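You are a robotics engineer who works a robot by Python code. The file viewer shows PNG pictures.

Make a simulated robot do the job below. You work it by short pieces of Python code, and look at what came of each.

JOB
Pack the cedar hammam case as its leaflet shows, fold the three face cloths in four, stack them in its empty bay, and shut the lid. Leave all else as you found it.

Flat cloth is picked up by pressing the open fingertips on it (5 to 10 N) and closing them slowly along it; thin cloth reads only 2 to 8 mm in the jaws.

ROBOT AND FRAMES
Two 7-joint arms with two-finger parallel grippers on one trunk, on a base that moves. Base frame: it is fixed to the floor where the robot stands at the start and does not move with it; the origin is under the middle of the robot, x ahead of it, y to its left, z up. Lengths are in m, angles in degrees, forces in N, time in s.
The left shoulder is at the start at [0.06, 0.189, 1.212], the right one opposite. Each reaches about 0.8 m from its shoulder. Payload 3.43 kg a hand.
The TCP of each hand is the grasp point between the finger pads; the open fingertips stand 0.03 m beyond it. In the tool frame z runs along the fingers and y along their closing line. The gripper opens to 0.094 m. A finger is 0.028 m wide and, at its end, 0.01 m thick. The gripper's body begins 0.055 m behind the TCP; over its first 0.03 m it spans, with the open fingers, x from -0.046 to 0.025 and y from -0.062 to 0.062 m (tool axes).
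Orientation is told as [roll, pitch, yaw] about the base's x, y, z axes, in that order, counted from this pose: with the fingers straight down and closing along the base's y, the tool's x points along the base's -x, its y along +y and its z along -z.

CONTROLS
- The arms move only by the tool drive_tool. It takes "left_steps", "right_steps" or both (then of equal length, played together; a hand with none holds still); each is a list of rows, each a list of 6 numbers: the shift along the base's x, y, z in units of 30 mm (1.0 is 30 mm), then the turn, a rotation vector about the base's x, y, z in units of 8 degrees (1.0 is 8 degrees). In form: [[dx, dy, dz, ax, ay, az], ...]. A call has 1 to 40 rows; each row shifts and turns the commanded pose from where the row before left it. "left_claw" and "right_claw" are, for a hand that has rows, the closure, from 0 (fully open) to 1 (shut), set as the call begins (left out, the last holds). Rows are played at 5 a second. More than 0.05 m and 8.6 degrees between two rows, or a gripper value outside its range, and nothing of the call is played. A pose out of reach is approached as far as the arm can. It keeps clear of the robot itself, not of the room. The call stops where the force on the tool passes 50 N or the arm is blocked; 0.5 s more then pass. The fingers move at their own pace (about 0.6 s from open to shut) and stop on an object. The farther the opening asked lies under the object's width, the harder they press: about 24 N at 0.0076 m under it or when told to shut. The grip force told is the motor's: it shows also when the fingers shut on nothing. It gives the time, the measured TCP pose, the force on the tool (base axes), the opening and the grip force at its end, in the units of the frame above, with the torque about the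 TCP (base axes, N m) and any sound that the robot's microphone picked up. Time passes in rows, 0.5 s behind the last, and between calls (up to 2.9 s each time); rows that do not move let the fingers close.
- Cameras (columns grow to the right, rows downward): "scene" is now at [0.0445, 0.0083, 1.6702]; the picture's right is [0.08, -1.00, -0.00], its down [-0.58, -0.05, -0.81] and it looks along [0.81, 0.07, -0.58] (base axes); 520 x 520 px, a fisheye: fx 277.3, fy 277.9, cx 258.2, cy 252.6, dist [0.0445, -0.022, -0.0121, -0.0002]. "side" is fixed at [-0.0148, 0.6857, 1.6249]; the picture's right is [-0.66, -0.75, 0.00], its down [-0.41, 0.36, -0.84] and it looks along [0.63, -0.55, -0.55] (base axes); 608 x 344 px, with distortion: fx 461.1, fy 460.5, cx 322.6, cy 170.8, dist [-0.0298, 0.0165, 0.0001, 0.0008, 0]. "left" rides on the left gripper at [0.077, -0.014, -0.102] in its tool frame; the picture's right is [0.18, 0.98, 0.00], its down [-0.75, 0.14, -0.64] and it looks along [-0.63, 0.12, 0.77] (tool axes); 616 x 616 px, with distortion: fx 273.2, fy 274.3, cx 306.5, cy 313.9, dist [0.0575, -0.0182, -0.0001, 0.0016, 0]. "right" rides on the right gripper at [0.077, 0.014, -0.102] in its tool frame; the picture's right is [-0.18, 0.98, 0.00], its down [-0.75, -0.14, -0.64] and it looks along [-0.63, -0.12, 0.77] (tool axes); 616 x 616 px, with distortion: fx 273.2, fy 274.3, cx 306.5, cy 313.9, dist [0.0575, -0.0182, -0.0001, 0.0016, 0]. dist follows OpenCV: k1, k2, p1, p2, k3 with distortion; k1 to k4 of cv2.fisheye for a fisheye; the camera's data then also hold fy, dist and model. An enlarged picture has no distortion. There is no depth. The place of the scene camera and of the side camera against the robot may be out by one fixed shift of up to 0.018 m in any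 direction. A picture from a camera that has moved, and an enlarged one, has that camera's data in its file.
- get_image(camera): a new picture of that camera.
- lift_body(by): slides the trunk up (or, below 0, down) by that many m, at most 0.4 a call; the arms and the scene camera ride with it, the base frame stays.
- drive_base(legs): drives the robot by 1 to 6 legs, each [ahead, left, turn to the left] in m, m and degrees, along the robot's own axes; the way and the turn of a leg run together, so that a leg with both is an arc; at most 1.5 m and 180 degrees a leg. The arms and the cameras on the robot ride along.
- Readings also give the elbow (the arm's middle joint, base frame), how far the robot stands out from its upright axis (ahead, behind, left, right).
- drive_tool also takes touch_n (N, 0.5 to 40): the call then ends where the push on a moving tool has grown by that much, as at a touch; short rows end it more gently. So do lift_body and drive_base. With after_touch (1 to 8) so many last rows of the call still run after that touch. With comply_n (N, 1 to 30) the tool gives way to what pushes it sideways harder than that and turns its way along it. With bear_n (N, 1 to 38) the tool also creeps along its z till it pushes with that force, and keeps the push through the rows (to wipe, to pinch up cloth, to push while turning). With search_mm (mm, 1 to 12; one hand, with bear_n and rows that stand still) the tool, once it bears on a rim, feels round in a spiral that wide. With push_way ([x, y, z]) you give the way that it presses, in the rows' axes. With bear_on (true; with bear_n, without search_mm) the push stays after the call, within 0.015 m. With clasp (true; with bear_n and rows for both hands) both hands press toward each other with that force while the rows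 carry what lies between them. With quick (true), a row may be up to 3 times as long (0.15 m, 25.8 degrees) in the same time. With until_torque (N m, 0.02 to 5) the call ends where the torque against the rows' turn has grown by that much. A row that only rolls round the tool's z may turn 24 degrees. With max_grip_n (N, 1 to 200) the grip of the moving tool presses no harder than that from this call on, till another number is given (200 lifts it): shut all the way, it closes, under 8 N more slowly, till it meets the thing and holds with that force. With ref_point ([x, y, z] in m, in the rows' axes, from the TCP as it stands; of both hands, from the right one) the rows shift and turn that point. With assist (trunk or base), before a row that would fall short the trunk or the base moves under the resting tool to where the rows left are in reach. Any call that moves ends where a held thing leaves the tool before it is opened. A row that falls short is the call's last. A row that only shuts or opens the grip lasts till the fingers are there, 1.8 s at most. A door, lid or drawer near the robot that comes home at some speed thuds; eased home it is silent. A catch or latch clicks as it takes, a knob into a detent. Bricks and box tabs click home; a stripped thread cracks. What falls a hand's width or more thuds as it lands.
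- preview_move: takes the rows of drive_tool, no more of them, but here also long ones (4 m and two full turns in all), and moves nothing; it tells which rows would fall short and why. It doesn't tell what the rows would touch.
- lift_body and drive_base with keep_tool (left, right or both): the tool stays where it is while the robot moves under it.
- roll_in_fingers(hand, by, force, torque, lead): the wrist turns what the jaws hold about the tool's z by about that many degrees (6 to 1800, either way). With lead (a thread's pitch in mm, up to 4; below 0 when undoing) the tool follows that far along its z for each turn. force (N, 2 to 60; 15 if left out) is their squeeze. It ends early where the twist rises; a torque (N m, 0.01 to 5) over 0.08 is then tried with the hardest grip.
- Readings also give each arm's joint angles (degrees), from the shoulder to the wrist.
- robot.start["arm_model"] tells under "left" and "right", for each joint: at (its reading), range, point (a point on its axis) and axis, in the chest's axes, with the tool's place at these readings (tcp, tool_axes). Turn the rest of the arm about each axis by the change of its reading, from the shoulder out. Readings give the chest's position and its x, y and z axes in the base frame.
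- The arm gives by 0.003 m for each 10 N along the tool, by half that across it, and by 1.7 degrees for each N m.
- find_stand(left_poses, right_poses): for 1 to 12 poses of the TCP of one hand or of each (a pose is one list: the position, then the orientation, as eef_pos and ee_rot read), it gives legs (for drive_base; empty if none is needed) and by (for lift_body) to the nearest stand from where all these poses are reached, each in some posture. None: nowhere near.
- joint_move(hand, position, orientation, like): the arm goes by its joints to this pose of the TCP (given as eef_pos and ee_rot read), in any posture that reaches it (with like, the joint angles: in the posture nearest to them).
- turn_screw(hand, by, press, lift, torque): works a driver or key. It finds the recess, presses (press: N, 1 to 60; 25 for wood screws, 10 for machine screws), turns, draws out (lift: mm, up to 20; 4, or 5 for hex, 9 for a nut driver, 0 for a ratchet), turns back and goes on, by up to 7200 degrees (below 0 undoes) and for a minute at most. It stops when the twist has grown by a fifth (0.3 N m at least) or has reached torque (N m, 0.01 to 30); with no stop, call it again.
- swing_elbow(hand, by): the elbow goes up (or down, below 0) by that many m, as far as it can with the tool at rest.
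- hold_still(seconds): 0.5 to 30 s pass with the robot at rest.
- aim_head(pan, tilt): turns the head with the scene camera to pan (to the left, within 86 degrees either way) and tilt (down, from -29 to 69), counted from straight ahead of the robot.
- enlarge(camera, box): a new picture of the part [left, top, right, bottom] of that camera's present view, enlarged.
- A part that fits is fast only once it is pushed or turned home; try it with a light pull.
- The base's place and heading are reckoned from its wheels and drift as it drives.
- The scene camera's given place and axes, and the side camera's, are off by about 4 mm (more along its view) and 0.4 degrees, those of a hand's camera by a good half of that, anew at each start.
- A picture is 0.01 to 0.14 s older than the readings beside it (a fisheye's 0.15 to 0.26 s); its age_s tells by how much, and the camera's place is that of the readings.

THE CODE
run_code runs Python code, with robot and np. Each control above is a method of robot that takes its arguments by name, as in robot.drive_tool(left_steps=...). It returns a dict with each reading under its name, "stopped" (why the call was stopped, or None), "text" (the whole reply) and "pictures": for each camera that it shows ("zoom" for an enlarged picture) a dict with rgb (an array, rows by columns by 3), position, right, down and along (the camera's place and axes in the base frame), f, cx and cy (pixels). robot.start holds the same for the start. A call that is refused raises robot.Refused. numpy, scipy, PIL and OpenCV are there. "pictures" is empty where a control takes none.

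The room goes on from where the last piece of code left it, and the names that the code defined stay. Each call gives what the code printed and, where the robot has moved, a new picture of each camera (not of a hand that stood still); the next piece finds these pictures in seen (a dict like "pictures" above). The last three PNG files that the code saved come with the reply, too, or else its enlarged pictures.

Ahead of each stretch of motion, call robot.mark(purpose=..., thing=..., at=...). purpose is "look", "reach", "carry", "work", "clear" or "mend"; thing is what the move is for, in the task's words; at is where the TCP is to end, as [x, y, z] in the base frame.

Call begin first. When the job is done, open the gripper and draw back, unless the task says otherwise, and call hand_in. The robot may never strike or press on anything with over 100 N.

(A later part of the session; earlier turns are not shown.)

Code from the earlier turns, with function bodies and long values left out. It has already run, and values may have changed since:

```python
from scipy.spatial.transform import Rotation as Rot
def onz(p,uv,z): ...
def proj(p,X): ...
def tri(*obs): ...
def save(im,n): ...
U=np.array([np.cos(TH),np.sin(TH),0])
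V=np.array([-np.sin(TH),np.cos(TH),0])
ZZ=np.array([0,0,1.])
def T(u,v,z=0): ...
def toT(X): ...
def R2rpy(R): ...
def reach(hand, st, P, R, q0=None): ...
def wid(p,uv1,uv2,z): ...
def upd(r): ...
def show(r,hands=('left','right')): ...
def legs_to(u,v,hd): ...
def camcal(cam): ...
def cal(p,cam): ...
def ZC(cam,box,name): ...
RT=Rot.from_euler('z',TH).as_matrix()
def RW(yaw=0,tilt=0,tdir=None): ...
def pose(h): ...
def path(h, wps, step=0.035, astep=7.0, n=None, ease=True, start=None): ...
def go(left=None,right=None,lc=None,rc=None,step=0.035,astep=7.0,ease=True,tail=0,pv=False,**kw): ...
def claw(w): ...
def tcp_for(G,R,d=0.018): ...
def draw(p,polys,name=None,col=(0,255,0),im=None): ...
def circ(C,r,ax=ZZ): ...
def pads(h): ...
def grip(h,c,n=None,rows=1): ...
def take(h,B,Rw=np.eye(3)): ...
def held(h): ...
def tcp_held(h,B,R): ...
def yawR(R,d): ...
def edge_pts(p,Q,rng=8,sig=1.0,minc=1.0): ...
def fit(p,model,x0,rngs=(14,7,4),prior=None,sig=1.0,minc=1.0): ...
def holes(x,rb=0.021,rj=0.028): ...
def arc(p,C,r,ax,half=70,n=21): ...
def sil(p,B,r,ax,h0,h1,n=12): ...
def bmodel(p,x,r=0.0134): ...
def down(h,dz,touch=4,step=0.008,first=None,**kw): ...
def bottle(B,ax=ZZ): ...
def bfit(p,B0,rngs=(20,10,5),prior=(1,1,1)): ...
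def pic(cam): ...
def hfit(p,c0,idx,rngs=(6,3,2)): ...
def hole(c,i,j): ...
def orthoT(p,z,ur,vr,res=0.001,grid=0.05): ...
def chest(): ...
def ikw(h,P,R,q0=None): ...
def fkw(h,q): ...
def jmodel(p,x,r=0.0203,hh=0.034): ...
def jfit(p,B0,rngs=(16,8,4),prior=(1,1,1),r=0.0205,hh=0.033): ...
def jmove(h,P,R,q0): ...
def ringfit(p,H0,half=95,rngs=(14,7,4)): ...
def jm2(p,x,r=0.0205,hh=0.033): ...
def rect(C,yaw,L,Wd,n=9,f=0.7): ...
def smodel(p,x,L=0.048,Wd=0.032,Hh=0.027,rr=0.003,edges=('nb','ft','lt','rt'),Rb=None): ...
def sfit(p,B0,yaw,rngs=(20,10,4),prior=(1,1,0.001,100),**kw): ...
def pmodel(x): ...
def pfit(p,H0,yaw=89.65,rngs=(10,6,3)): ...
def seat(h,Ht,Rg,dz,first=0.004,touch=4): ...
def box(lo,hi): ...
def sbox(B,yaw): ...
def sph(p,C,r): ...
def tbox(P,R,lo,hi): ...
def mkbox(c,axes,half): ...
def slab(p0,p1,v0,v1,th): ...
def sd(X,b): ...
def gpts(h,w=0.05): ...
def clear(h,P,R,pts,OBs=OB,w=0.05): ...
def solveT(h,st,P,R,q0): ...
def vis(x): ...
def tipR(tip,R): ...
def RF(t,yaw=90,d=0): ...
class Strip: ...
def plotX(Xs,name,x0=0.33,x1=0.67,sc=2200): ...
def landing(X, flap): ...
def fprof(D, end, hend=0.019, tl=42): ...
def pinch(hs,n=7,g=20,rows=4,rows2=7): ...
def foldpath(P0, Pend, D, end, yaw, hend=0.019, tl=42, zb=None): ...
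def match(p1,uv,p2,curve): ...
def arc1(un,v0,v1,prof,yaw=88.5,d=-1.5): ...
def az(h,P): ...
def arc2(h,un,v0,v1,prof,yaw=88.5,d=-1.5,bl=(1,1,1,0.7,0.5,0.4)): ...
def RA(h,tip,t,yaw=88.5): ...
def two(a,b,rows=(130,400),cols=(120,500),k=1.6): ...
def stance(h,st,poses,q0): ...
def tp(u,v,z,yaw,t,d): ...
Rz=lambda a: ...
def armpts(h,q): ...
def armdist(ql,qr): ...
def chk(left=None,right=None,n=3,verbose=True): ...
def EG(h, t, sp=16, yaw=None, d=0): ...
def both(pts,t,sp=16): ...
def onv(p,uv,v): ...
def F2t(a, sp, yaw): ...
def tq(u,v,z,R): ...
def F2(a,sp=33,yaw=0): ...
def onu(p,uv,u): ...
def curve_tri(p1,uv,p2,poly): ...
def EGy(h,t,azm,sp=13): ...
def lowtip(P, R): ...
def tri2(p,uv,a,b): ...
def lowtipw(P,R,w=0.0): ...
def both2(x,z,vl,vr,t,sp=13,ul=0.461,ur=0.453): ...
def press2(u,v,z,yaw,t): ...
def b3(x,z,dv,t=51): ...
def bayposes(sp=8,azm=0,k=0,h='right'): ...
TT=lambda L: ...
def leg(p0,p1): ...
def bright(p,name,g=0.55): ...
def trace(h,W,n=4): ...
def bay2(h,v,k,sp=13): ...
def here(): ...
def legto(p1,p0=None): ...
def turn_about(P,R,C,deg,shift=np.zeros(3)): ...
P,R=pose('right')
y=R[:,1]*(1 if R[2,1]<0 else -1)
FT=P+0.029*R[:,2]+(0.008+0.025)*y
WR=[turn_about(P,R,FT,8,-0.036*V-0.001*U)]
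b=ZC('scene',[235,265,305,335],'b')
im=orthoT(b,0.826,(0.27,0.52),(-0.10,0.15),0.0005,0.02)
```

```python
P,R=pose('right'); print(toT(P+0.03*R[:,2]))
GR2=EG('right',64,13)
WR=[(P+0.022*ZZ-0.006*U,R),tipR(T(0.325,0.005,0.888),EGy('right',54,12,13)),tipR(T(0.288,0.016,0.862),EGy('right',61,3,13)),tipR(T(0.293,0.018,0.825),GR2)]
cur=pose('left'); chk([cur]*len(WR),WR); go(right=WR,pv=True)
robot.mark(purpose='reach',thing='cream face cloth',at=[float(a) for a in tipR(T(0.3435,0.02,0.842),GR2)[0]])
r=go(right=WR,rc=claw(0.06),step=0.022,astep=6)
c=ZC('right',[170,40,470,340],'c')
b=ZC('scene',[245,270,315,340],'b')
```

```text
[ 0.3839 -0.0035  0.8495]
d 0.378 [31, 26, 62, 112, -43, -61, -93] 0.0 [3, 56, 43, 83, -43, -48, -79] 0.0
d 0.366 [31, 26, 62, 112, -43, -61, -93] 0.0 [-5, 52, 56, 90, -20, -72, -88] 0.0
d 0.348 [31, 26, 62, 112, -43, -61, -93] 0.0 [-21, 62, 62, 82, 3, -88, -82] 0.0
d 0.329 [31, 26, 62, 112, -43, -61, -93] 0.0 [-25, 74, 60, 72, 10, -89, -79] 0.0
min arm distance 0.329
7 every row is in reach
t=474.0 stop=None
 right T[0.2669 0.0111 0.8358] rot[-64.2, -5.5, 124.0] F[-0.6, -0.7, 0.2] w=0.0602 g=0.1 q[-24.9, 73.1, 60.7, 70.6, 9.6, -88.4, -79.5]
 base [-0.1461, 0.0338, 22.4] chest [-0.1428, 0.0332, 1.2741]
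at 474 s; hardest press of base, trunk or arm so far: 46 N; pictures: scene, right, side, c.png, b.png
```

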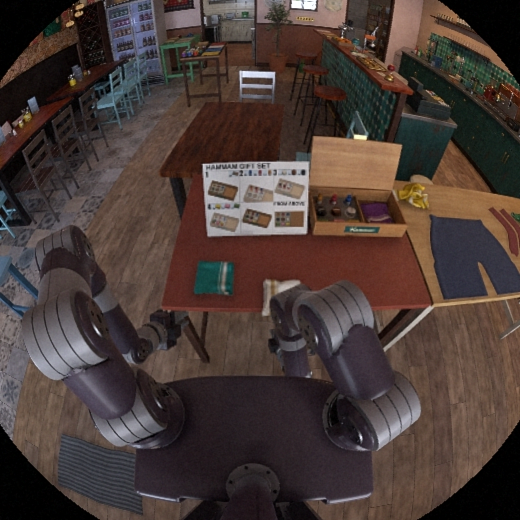

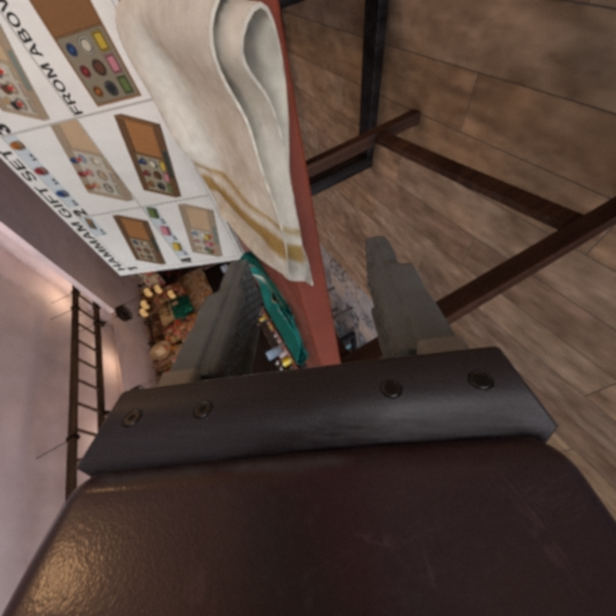

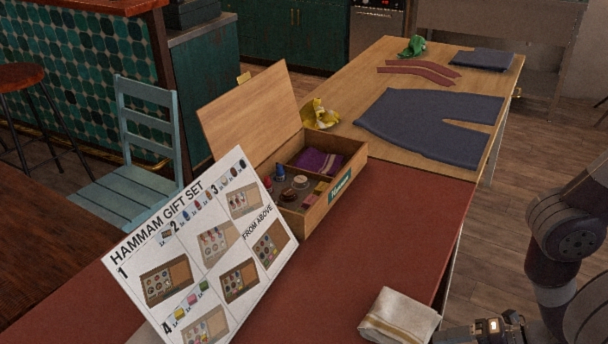

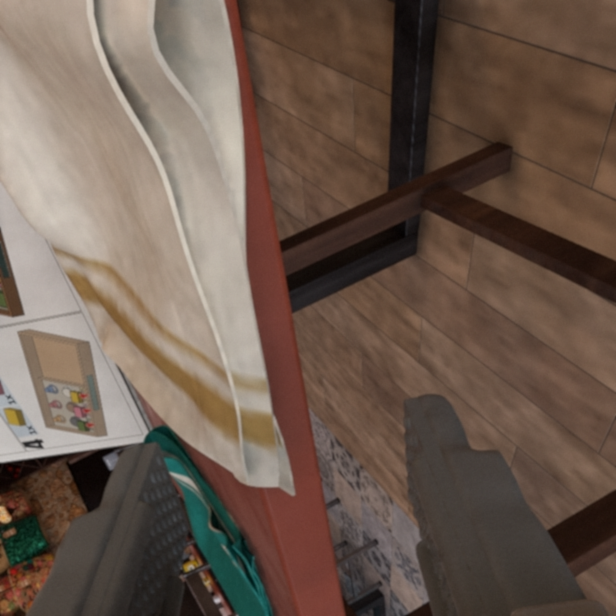

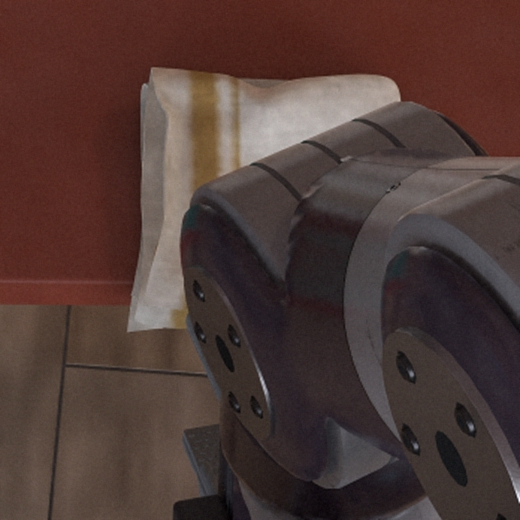

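```python
pr=pic('right')
print('face',[np.round(toT(x),4) for x in onz(c,[[243,50],[283,260],[312,430],[343,600]],0.790)])
print('corner',toT(onz(c,[294,494],0.818)),toT(onz(c,[294,494],0.822)),'top corner',toT(onz(c,[247,486],0.83)),'stripe',toT(onz(c,[272,430],0.822)))
X=tri((c,[294,494]),(b,[127,331])); print(toT(X[0]),X[1])
print(toT(pr['position']))
```

```text
face [array([ 0.3458, -0.0548,  0.79  ]), array([ 0.3436, -0.007 ,  0.79  ]), array([0.3437, 0.059 , 0.79  ]), array([0.3412, 0.1815, 0.79  ])]
corner [0.3027 0.0405 0.818 ] [0.2917 0.0279 0.822 ] top corner [0.3088 0.0339 0.83  ] stripe [0.297 0.008 0.822]
[0.3243 0.0635 0.8108] [1.0, 1.0]
[ 0.1885 -0.0893  0.8595]
at 474 s; hardest press of base, trunk or arm so far: 46 N; pictures: none, as the robot has not moved
```

```python
WR=[tipR(T(0.325,0.018,0.823),GR2),tipR(T(0.343,0.018,0.825),GR2),tipR(T(0.345,0.018,0.84),GR2)]
r=go(right=WR,step=0.012,touch_n=4)
c=ZC('right',[200,100,440,340],'c')
a=ZC('side',[350,275,470,344],'a')
```

```text
t=476.9 stop=None
 right T[0.3189 0.011  0.8528] rot[-64.6, -5.8, 124.1] F[-0.6, -1.0, -0.1] w=0.0602 g=0.0 q[-18.8, 69.1, 57.1, 70.9, 3.9, -81.8, -82.3]
 base [-0.1461, 0.0338, 22.4] chest [-0.1425, 0.033, 1.2741]
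at 477 s; hardest press of base, trunk or arm so far: 46 N; pictures: scene, right, side, c.png, a.png
```

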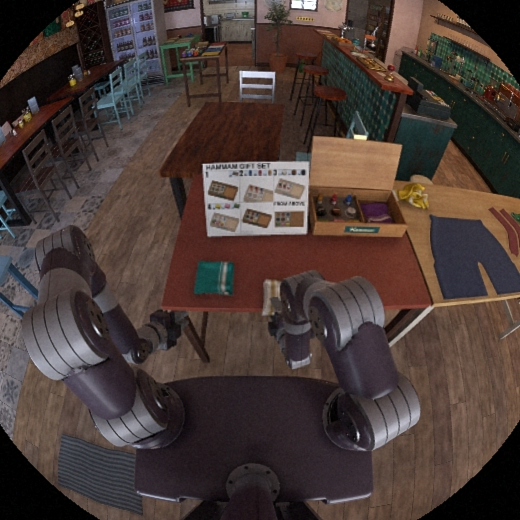

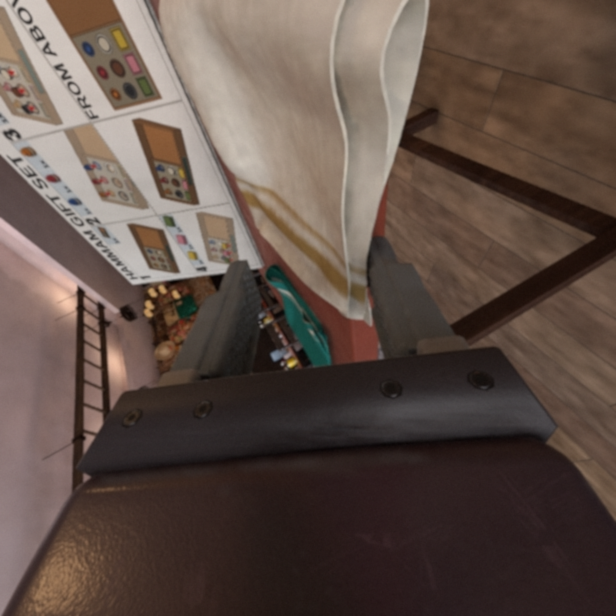

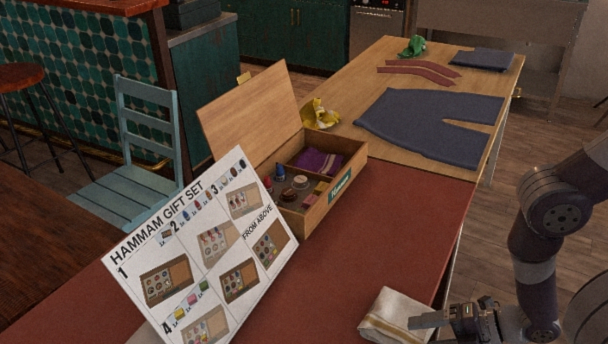

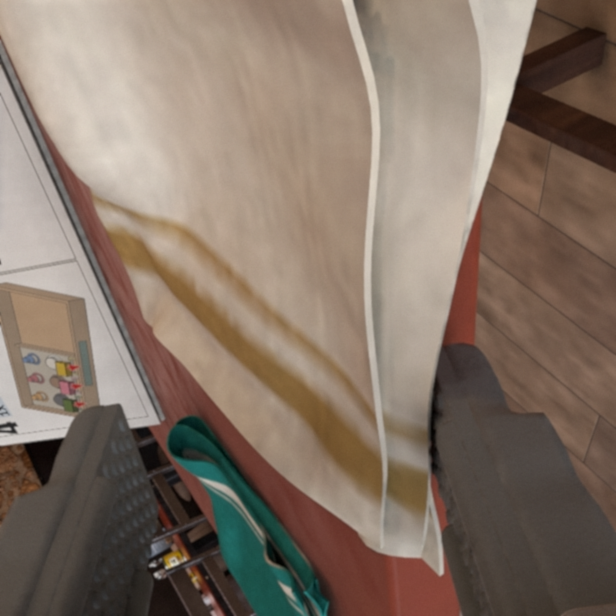

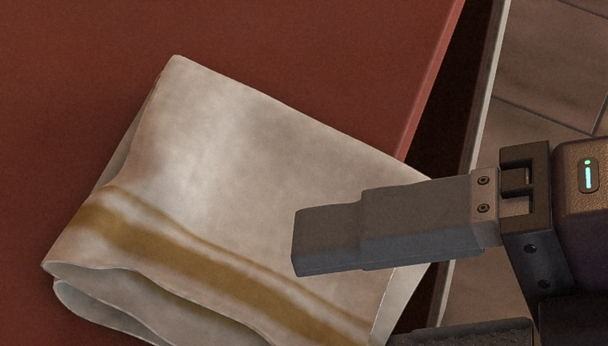

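```python
r=grip('right',1.0,n=16)
c=ZC('right',[200,100,440,340],'c')
d=ZC('left',[200,200,360,360],'d')
```

```text
t=479.3 stop=None
 right T[0.3182 0.0106 0.8531] rot[-64.5, -5.9, 124.1] F[-0.5, -0.6, 0.0] w=0.0044 g=16.1 q[-18.7, 68.9, 57.2, 71.1, 3.9, -81.9, -82.1]
 base [-0.1461, 0.0338, 22.4] chest [-0.1424, 0.033, 1.2741]
  ! left_mean force: [-0.53, 0.13, 0.87]
  ! right_mean force: [-0.56, -0.96, -0.22]
at 480 s; hardest press of base, trunk or arm so far: 46 N; pictures: scene, right, side, c.png, d.png
```

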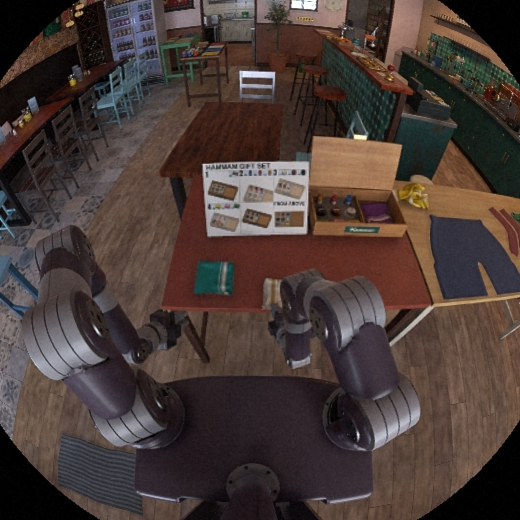

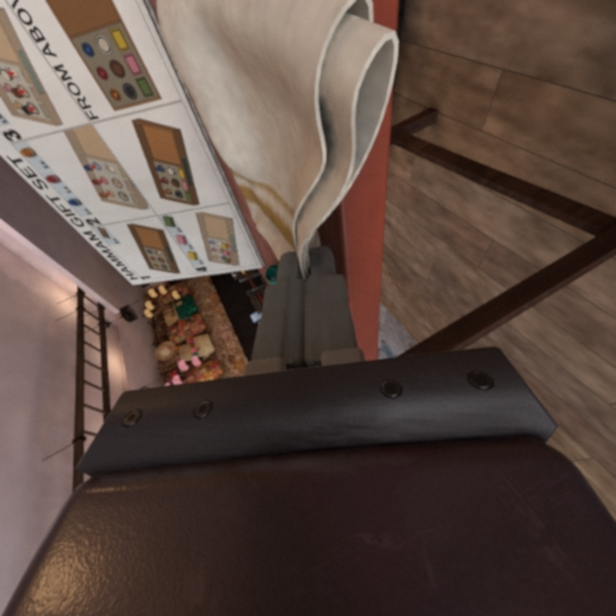

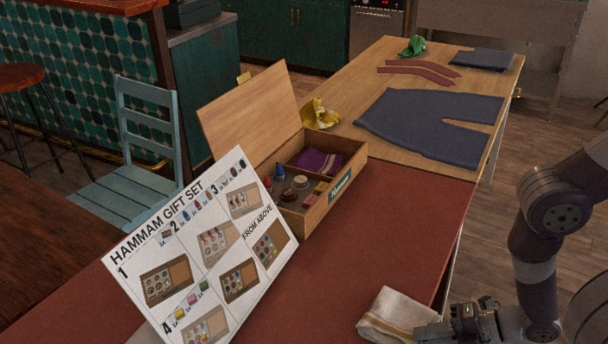

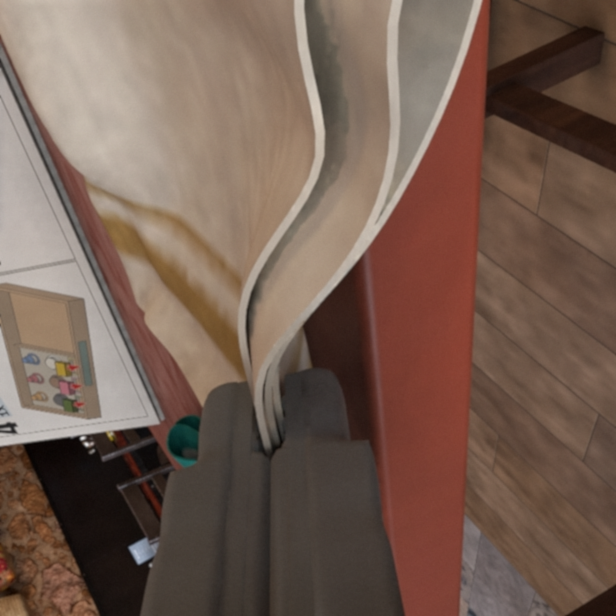

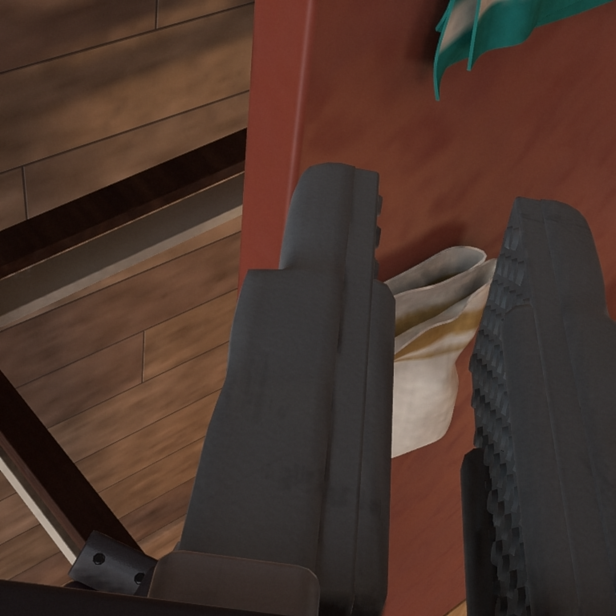

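```python
WR=[tipR(T(0.352,0.018,0.885),EG('right',60,13)),tipR(T(0.39,0.008,0.97),EG('right',50,13)),tipR(T(0.42,-0.04,1.05),EG('right',44,13)),tipR(T(0.43,-0.105,1.075),EG('right',42,13))]
cur=pose('left'); chk([cur]*len(WR),WR); go(right=WR,pv=True)
robot.mark(purpose='carry',thing='cream face cloth',at=[float(a) for a in WR[-1][0]])
r=go(right=WR,step=0.025)
c=ZC('right',[200,20,520,340],'c')
P,R=pose('right'); px=proj(pic('side'),P+0.03*R[:,2]-0.04*ZZ)[0]; a=ZC('side',[int(px[0]-65),int(px[1]-45),int(px[0]+65),int(px[1]+45)],'a')
b=ZC('scene',[275,215,355,295],'b')
```

```text
d 0.343 [31, 26, 62, 112, -43, -61, -93] 0.0 [-18, 56, 57, 82, 3, -76, -82] 0.0
d 0.358 [31, 26, 62, 112, -43, -61, -93] 0.0 [-12, 35, 49, 98, -4, -53, -79] 0.0
d 0.378 [31, 26, 62, 112, -43, -61, -93] 0.0 [-2, 23, 37, 105, -23, -32, -69] 0.0
d 0.378 [31, 26, 62, 112, -43, -61, -93] 0.0 [9, 25, 28, 107, -46, -27, -55] 0.0
min arm distance 0.343
11 every row is in reach
t=483.7 stop=None
 right T[ 0.4109 -0.1118  1.0958] rot[-43.1, -9.3, 121.2] F[-0.3, -0.4, -0.4] w=0.0044 g=15.5 q[9.2, 23.3, 30.7, 105.5, -44.8, -27.3, -55.8]
 base [-0.1461, 0.0338, 22.4] chest [-0.1421, 0.0326, 1.2742]
at 484 s; hardest press of base, trunk or arm so far: 46 N; pictures: scene, right, side, c.png, a.png, b.png
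```

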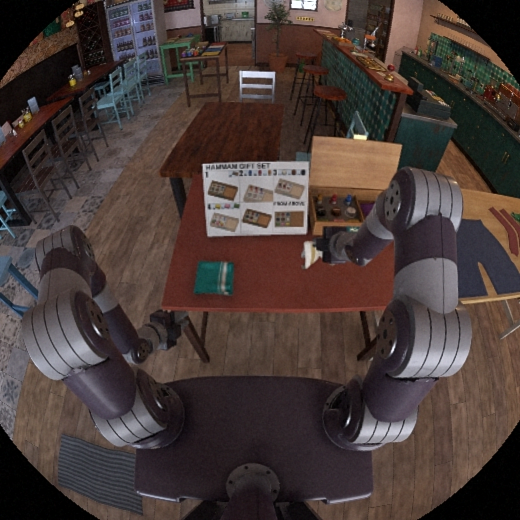

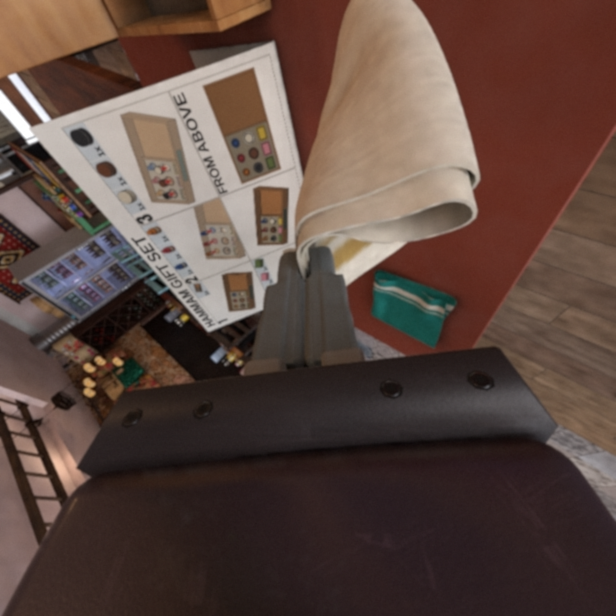

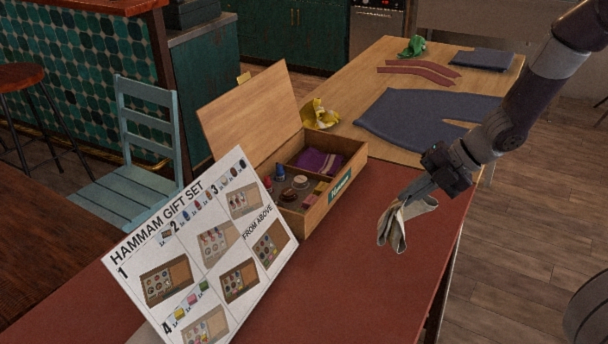

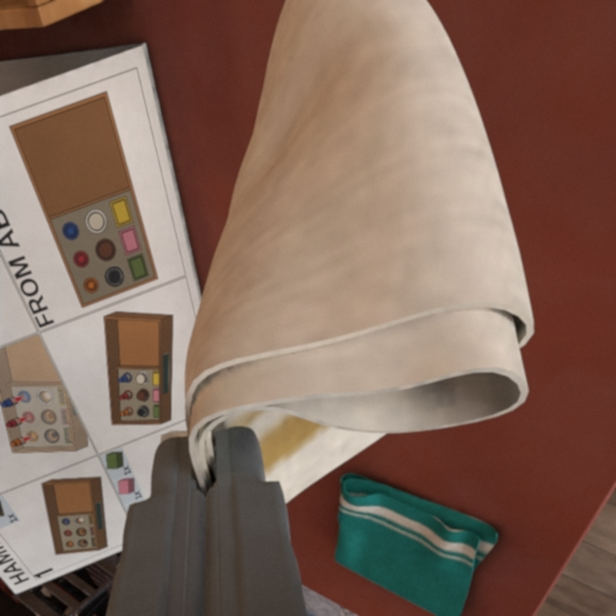

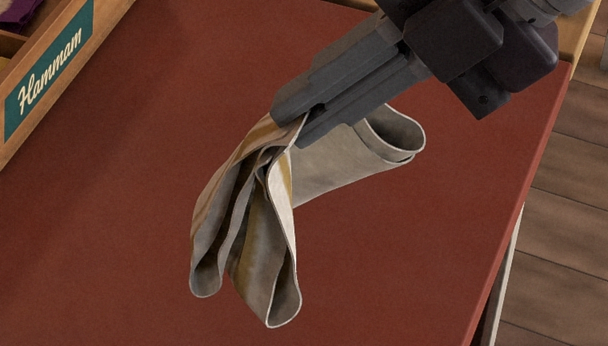

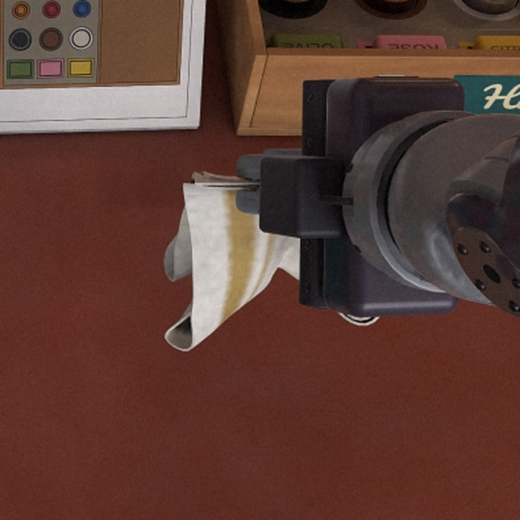

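```python
P,R=pose('right'); tip=toT(P+0.03*R[:,2]); print('tip',tip)
pr=pic('right')
for nm,o in [('near half BL',((a,[283,325]),(b,[182,348]))),('far half BL',((a,[205,296]),(b,[174,280]))),('spine top',((a,[424,140]),(c,[527,385]))),('spine top2',((b,[360,325]),(c,[527,385]))),('held corner',((a,[305,113]),(b,[184,184])))]:
    X=tri(*o); print(nm,np.round(toT(X[0])-tip,3),X[1])
c=ZC('right',[270,0,500,230],'c')
```

```text
tip [ 0.4306 -0.1051  1.0742]
near half BL [-0.005  0.029 -0.122] [1.5, 1.5]
far half BL [ 0.041  0.029 -0.121] [0.3, 0.3]
spine top [-0.06  -0.036 -0.024] [6.2, 6.2]
spine top2 [-0.063 -0.036 -0.021] [4.1, 4.1]
held corner [-0.011  0.047  0.031] [4.9, 4.9]
at 485 s; hardest press of base, trunk or arm so far: 46 N; pictures: c.png
```

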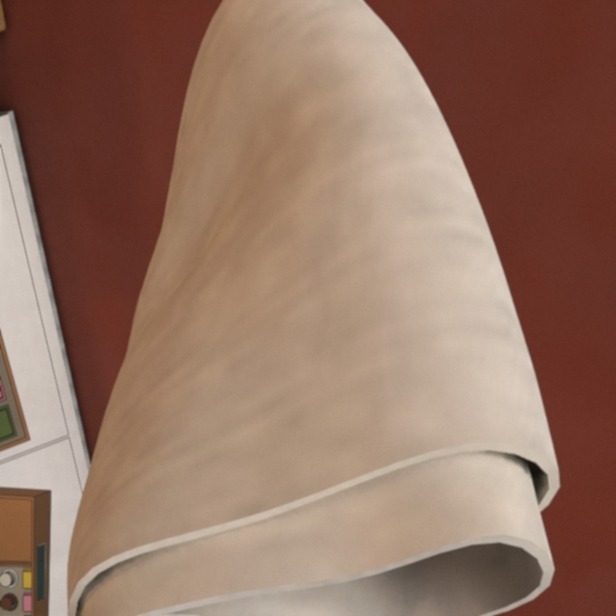

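```python
P,R=pose('right'); h0=here()
robot.mark(purpose='carry',thing='cream face cloth',at=[float(a) for a in P+(0.185-h0[0])*U+(-0.28-h0[1])*V])
r=upd(robot.drive_base(legs=[legto((0.185,-0.28))])); show(r); print(here())
b=ZC('scene',[270,210,360,300],'b')
a=ZC('side',[280,90,390,190],'a')
```

```text
t=488.6 stop=None
 left T[ 0.5406 -0.0608  0.9804] rot[46.0, -11.2, -80.7] F[-0.1, -0.1, 0.9] w=0.0170 g=0.1 q[30.7, 26.3, 62.1, 111.8, -42.8, -60.7, -93.2]
 right T[ 0.7249 -0.4752  1.0959] rot[-42.9, -9.6, 120.6] F[-0.6, -1.1, -0.1] w=0.0044 g=16.4 q[9.2, 23.6, 30.1, 105.6, -45.8, -27.0, -54.7]
 base [0.2839, -0.1822, 21.9] chest [0.2858, -0.1804, 1.2742]
[ 0.194 -0.276]
at 489 s; hardest press of base, trunk or arm so far: 46 N; pictures: scene, right, left, side, b.png, a.png
```

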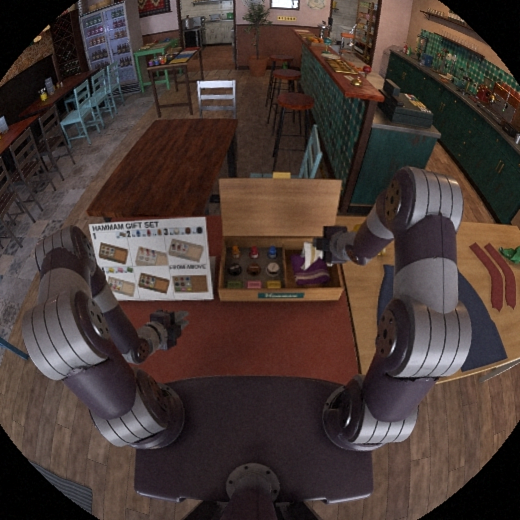

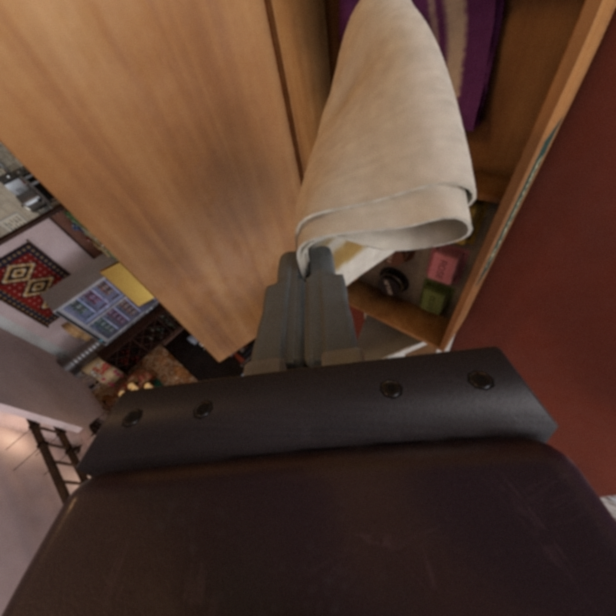

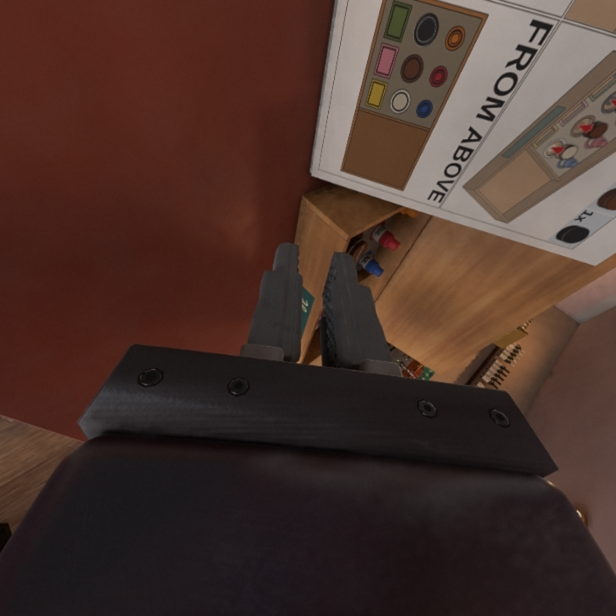

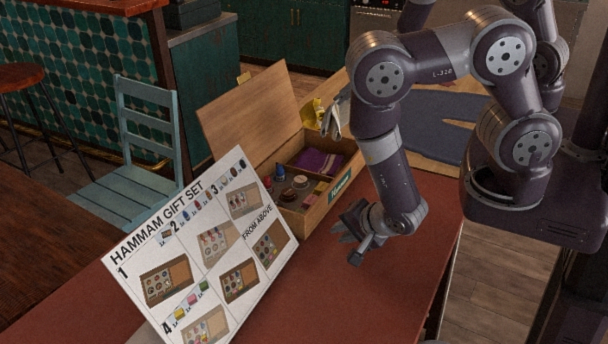

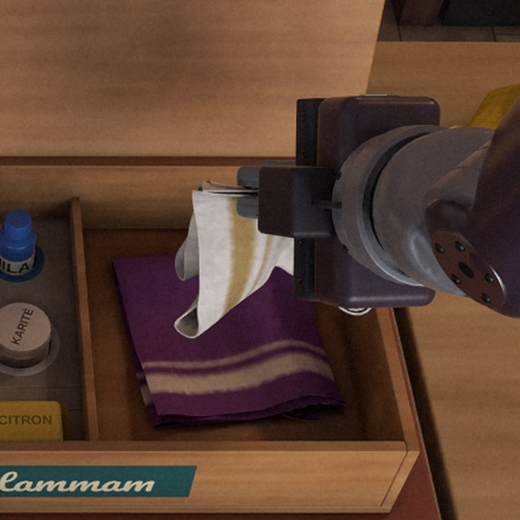

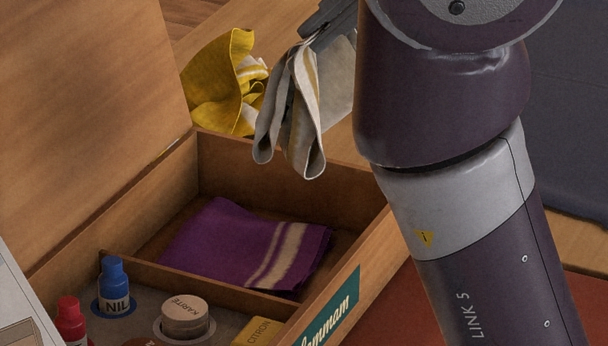

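```python
pr=pic('right')
print('scene wall',[np.round(toT(x),3) for x in onz(b,[[418,452],[405,442],[100,440],[20,166]],0.902)], 'div',[np.round(toT(x),3) for x in onz(b,[[80,200],[97,435]],0.865)])
print('rc front wall inner/outer',[np.round(toT(x),3) for x in onz(pr,[[584,2],[505,200],[446,330],[606,2],[455,340]],0.902)])
print('rc back wall',[np.round(toT(x),3) for x in onz(pr,[[273,3],[297,150]],0.902)])
print('rc left wall',[np.round(toT(x),3) for x in onz(pr,[[370,318],[440,347]],0.902)])
print('rc div',[np.round(toT(x),3) for x in onz(pr,[[480,198],[500,203]],0.865)], 'purple',toT(onz(pr,[468,132],0.832)))
```

```text
scene wall [array([ 0.691, -0.58 ,  0.902]), array([ 0.698, -0.573,  0.902]), array([ 0.701, -0.388,  0.902]), array([ 0.921, -0.348,  0.902])] div [array([ 0.921, -0.393,  0.865]), array([ 0.726, -0.391,  0.865])]
rc front wall inner/outer [array([ 0.691, -0.529,  0.902]), array([ 0.689, -0.422,  0.902]), array([ 0.693, -0.228,  0.902]), array([ 0.682, -0.529,  0.902]), array([ 0.678, -0.215,  0.902])]
rc back wall [array([ 0.906, -0.545,  0.902]), array([ 0.911, -0.432,  0.902])]
rc left wall [array([ 0.811, -0.167,  0.902]), array([ 0.692, -0.182,  0.902])]
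rc div [array([ 0.714, -0.396,  0.865]), array([ 0.697, -0.395,  0.865])] purple [ 0.75  -0.436  0.832]
at 490 s; hardest press of base, trunk or arm so far: 46 N; pictures: none, as the robot has not moved
```

```python
WR=[tipR(T(0.825,-0.474,1.055),EG('right',41,13)),tipR(T(0.858,-0.476,1.01),EG('right',40,13)),tipR(T(0.878,-0.476,0.985),EG('right',40,13))]
go(right=WR,pv=True)
robot.mark(purpose='carry',thing='cream face cloth',at=[float(a) for a in WR[-1][0]])
r=go(right=WR,step=0.02)
b=ZC('scene',[270,210,360,300],'b')
a=ZC('side',[260,100,360,200],'a')
```

```text
6 every row is in reach
t=492.9 stop=None
 right T[ 0.859  -0.4826  1.0072] rot[-40.9, -9.9, 120.5] F[-0.1, -0.8, -0.6] w=0.0044 g=16.1 q[7.5, 62.1, 8.8, 75.8, -74.1, -18.6, -22.9]
 base [0.2839, -0.1822, 21.9] chest [0.2857, -0.1797, 1.2741]
at 493 s; hardest press of base, trunk or arm so far: 46 N; pictures: scene, right, side, b.png, a.png
```

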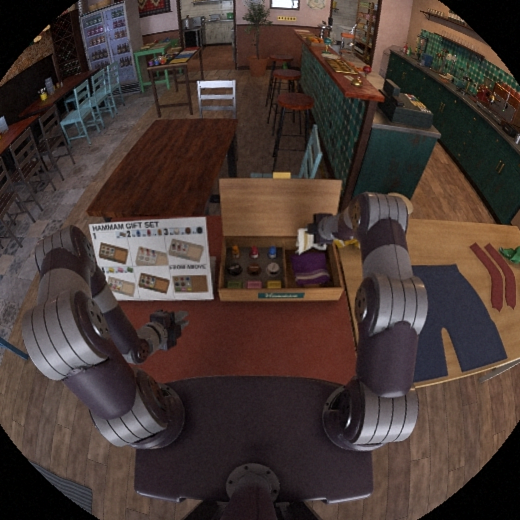

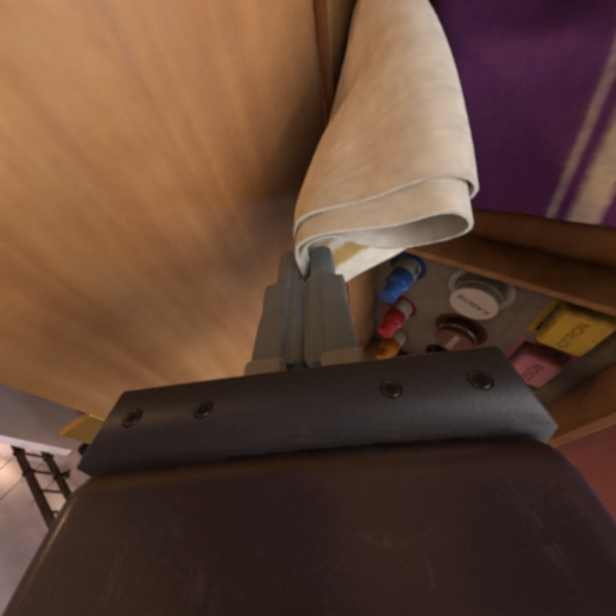

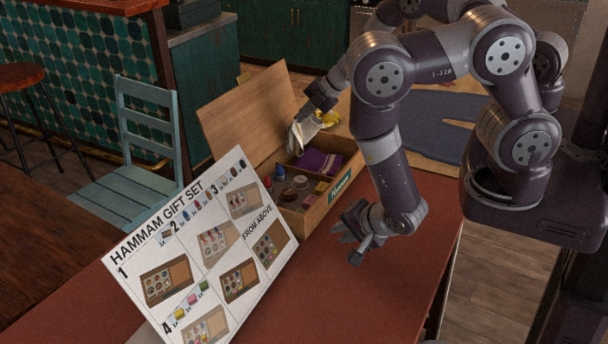

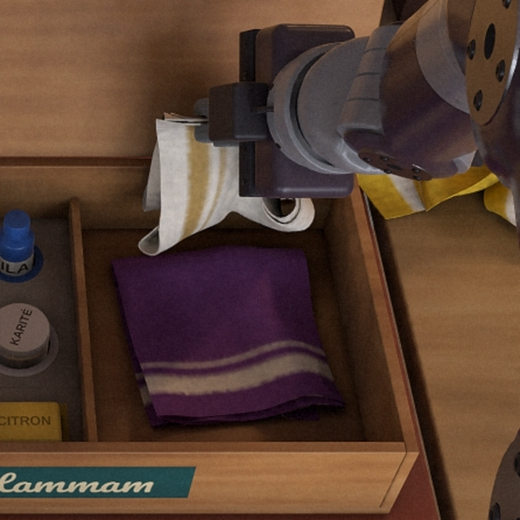

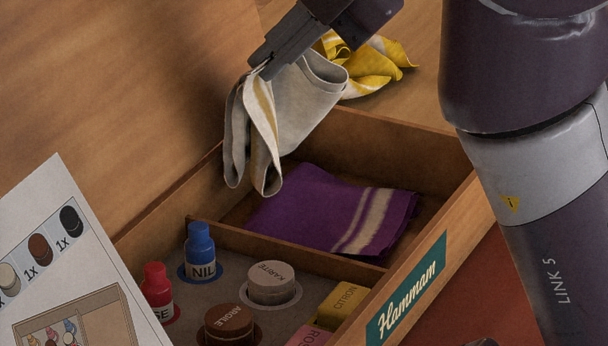

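```python
WR=[tipR(T(0.877,-0.476,0.965),EG('right',40,13)),tipR(T(0.855,-0.475,0.95),EG('right',40,13)),tipR(T(0.82,-0.473,0.932),EG('right',40,13))]
robot.mark(purpose='carry',thing='cream face cloth',at=[float(a) for a in WR[-1][0]])
r=go(right=WR,step=0.013)
b=ZC('scene',[270,210,360,300],'b')
a=ZC('side',[270,110,360,190],'a')
```

```text
t=495.2 stop=None
 right T[ 0.8014 -0.4796  0.9547] rot[-40.7, -10.0, 121.1] F[-0.4, -1.2, -0.3] w=0.0044 g=15.7 q[8.3, 56.0, 26.7, 76.2, -49.4, -25.1, -50.7]
 base [0.2839, -0.1822, 21.9] chest [0.2856, -0.1798, 1.2741]
at 495 s; hardest press of base, trunk or arm so far: 46 N; pictures: scene, right, side, b.png, a.png
```

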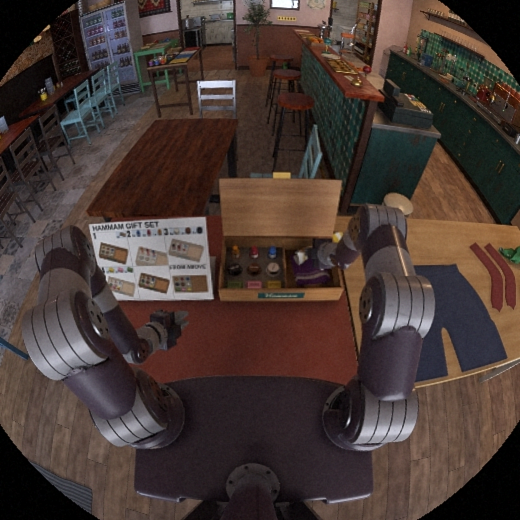

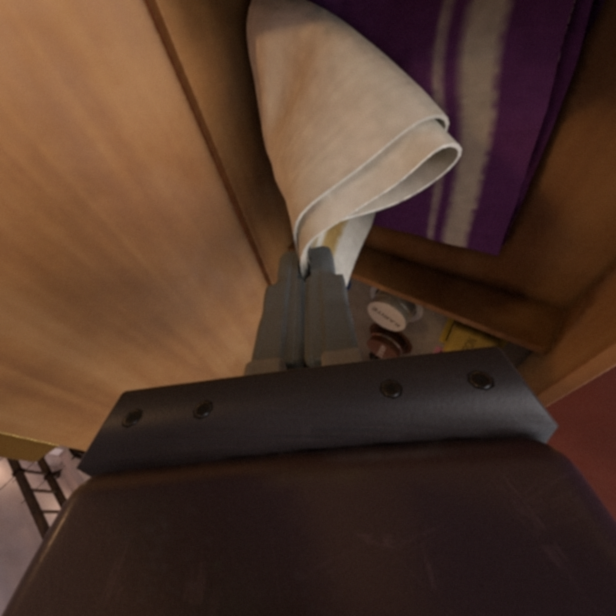

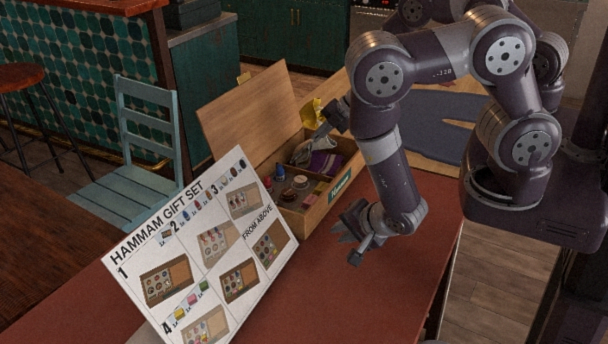

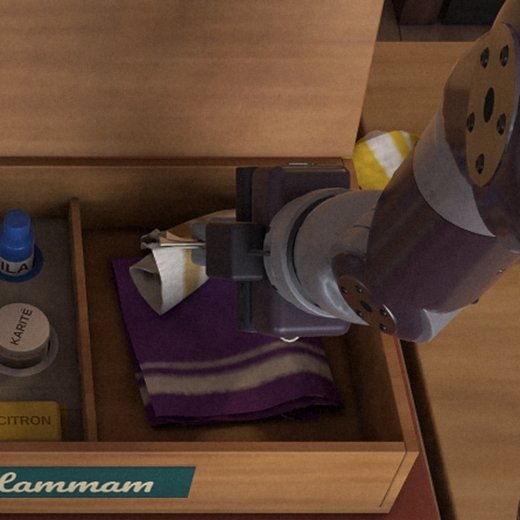

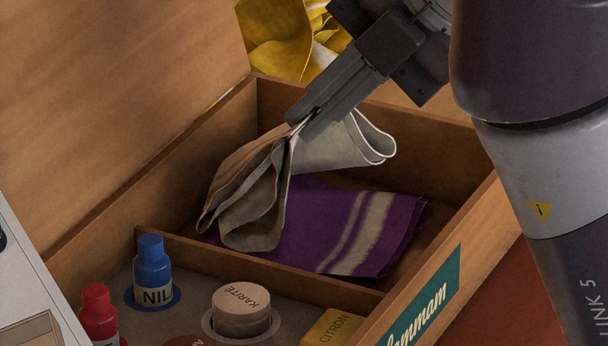

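```python
b=ZC('scene',[280,235,340,295],'b'); bright(b,'b',0.7)
a=ZC('side',[285,125,345,175],'a'); bright(a,'a',0.7)
```

```text
at 495 s; hardest press of base, trunk or arm so far: 46 N; pictures: b.png, a.png
```

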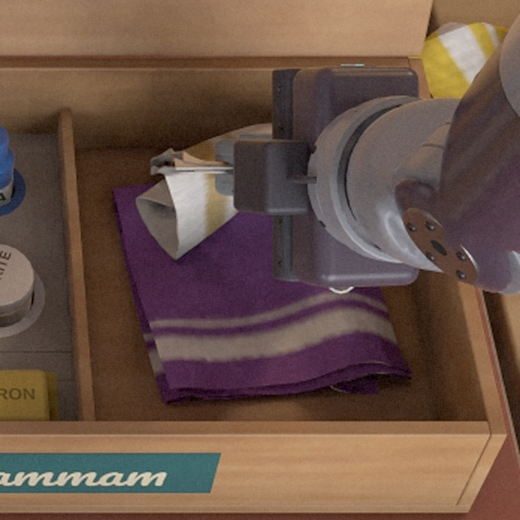

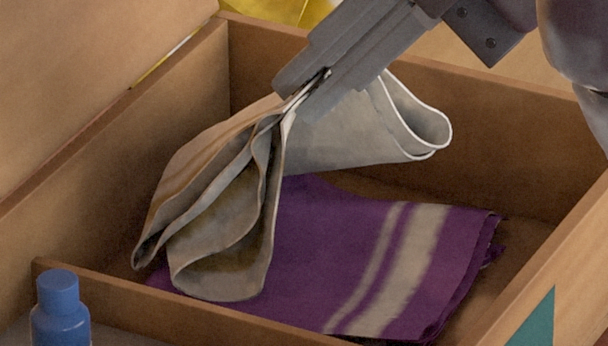

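```python
pr=pic('right')
for nm,o in [('loop near end',((a,[258,294]),(b,[176,258]))),('loop far end',((a,[175,282]),(b,[138,200]))),('spine top',((a,[450,138]),(pr,[461,152]))),('purple far-left',((a,[145,283]),(b,[112,188]))),('purple near-right',((a,[503,218]),(b,[411,379])))]:
    X=tri(*o); print(nm,np.round(toT(X[0]),3),X[1])
print(toT(onz(a,[133,262],0.842)), toT(onz(pr,[250,10],0.845)))
```

```text
loop near end [ 0.845 -0.447  0.83 ] [0.6, 0.6]
loop far end [ 0.879 -0.428  0.839] [0.3, 0.3]
spine top [ 0.775 -0.52   0.891] [7.2, 7.2]
purple far-left [ 0.885 -0.414  0.844] [1.6, 1.6]
purple near-right [ 0.772 -0.565  0.825] [2.5, 2.5]
[ 0.9024 -0.4304  0.842 ] [ 0.9091 -0.5575  0.845 ]
at 495 s; hardest press of base, trunk or arm so far: 46 N; pictures: none, as the robot has not moved
```

```python
WR=[tipR(T(0.795,-0.472,0.915),EG('right',40,13)),tipR(T(0.77,-0.469,0.897),EG('right',40,13))]
r=go(right=WR,step=0.012)
b=ZC('scene',[280,235,340,295],'b'); bright(b,'b',0.7)
a=ZC('side',[285,125,355,185],'a'); bright(a,'a',0.7)
```

```text
t=497.0 stop=None
 right T[ 0.7511 -0.4762  0.9191] rot[-40.6, -10.1, 120.6] F[0.0, -0.8, 0.0] w=0.0044 g=15.6 q[8.8, 53.7, 36.9, 78.3, -37.2, -32.4, -64.6]
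 base [0.2839, -0.1822, 21.9] chest [0.2855, -0.1799, 1.2741]
at 497 s; hardest press of base, trunk or arm so far: 46 N; pictures: scene, right, side, b.png, a.png
```

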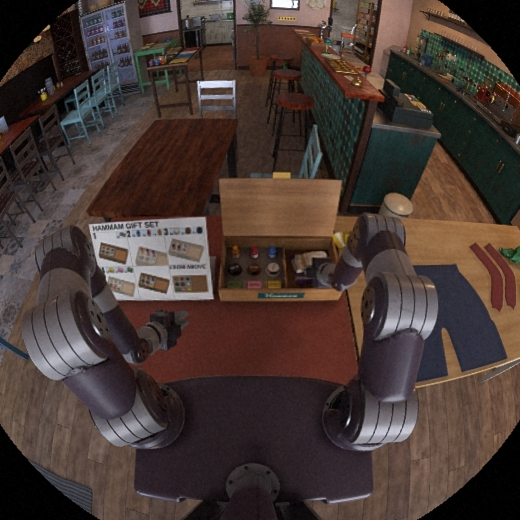

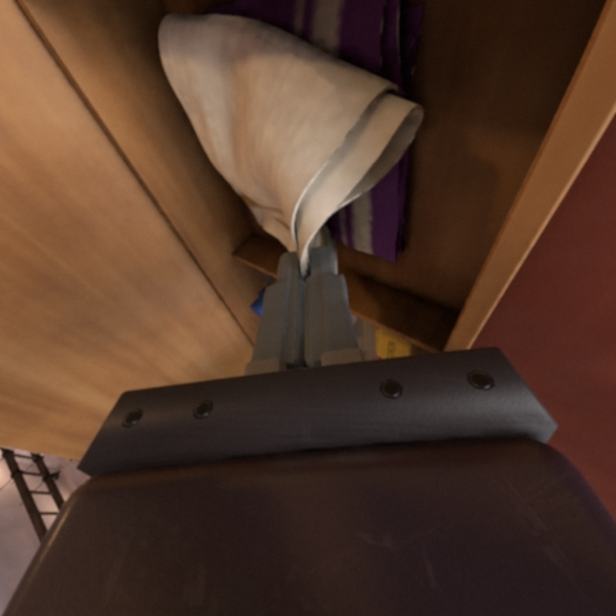

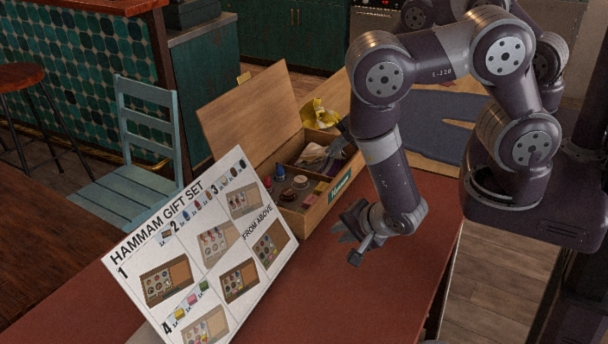

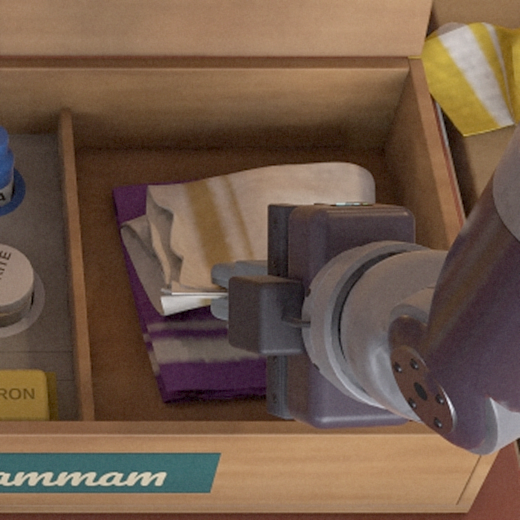

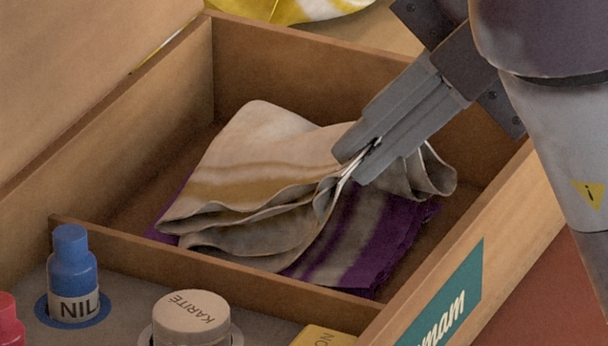

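```python
WR=[tipR(T(0.763,-0.464,0.885),EG('right',40,13)),tipR(T(0.759,-0.460,0.871),EG('right',39,13))]
def wallgap(P,R,w=0.005):
    G=gpts('right',w); X=toT(P)+G[:,:3]@(RT.T@R).T
    dx=np.maximum(np.maximum(X[:,0]-0.689,0.681-X[:,0]),0); return float((np.hypot(dx,np.maximum(X[:,2]-0.902,0))-G[:,3]).min())
print([wallgap(*p) for p in WR])
robot.mark(purpose='carry',thing='cream face cloth',at=[float(a) for a in WR[-1][0]])
r=go(right=WR,step=0.008,touch_n=6)
b=ZC('scene',[280,235,340,295],'b'); bright(b,'b',0.7)
a=ZC('side',[285,125,355,185],'a'); bright(a,'a',0.7)
```

```text
[0.012993474192789067, 0.004702764915421561]
t=498.6 stop=None
 right T[ 0.7401 -0.4666  0.8942] rot[-40.0, -9.7, 120.0] F[-0.2, -0.8, 0.3] w=0.0044 g=16.4 q[7.2, 56.5, 39.0, 76.0, -32.1, -33.7, -68.3]
 base [0.2839, -0.1822, 21.9] chest [0.2855, -0.1799, 1.2741]
at 499 s; hardest press of base, trunk or arm so far: 46 N; pictures: scene, right, side, b.png, a.png
```

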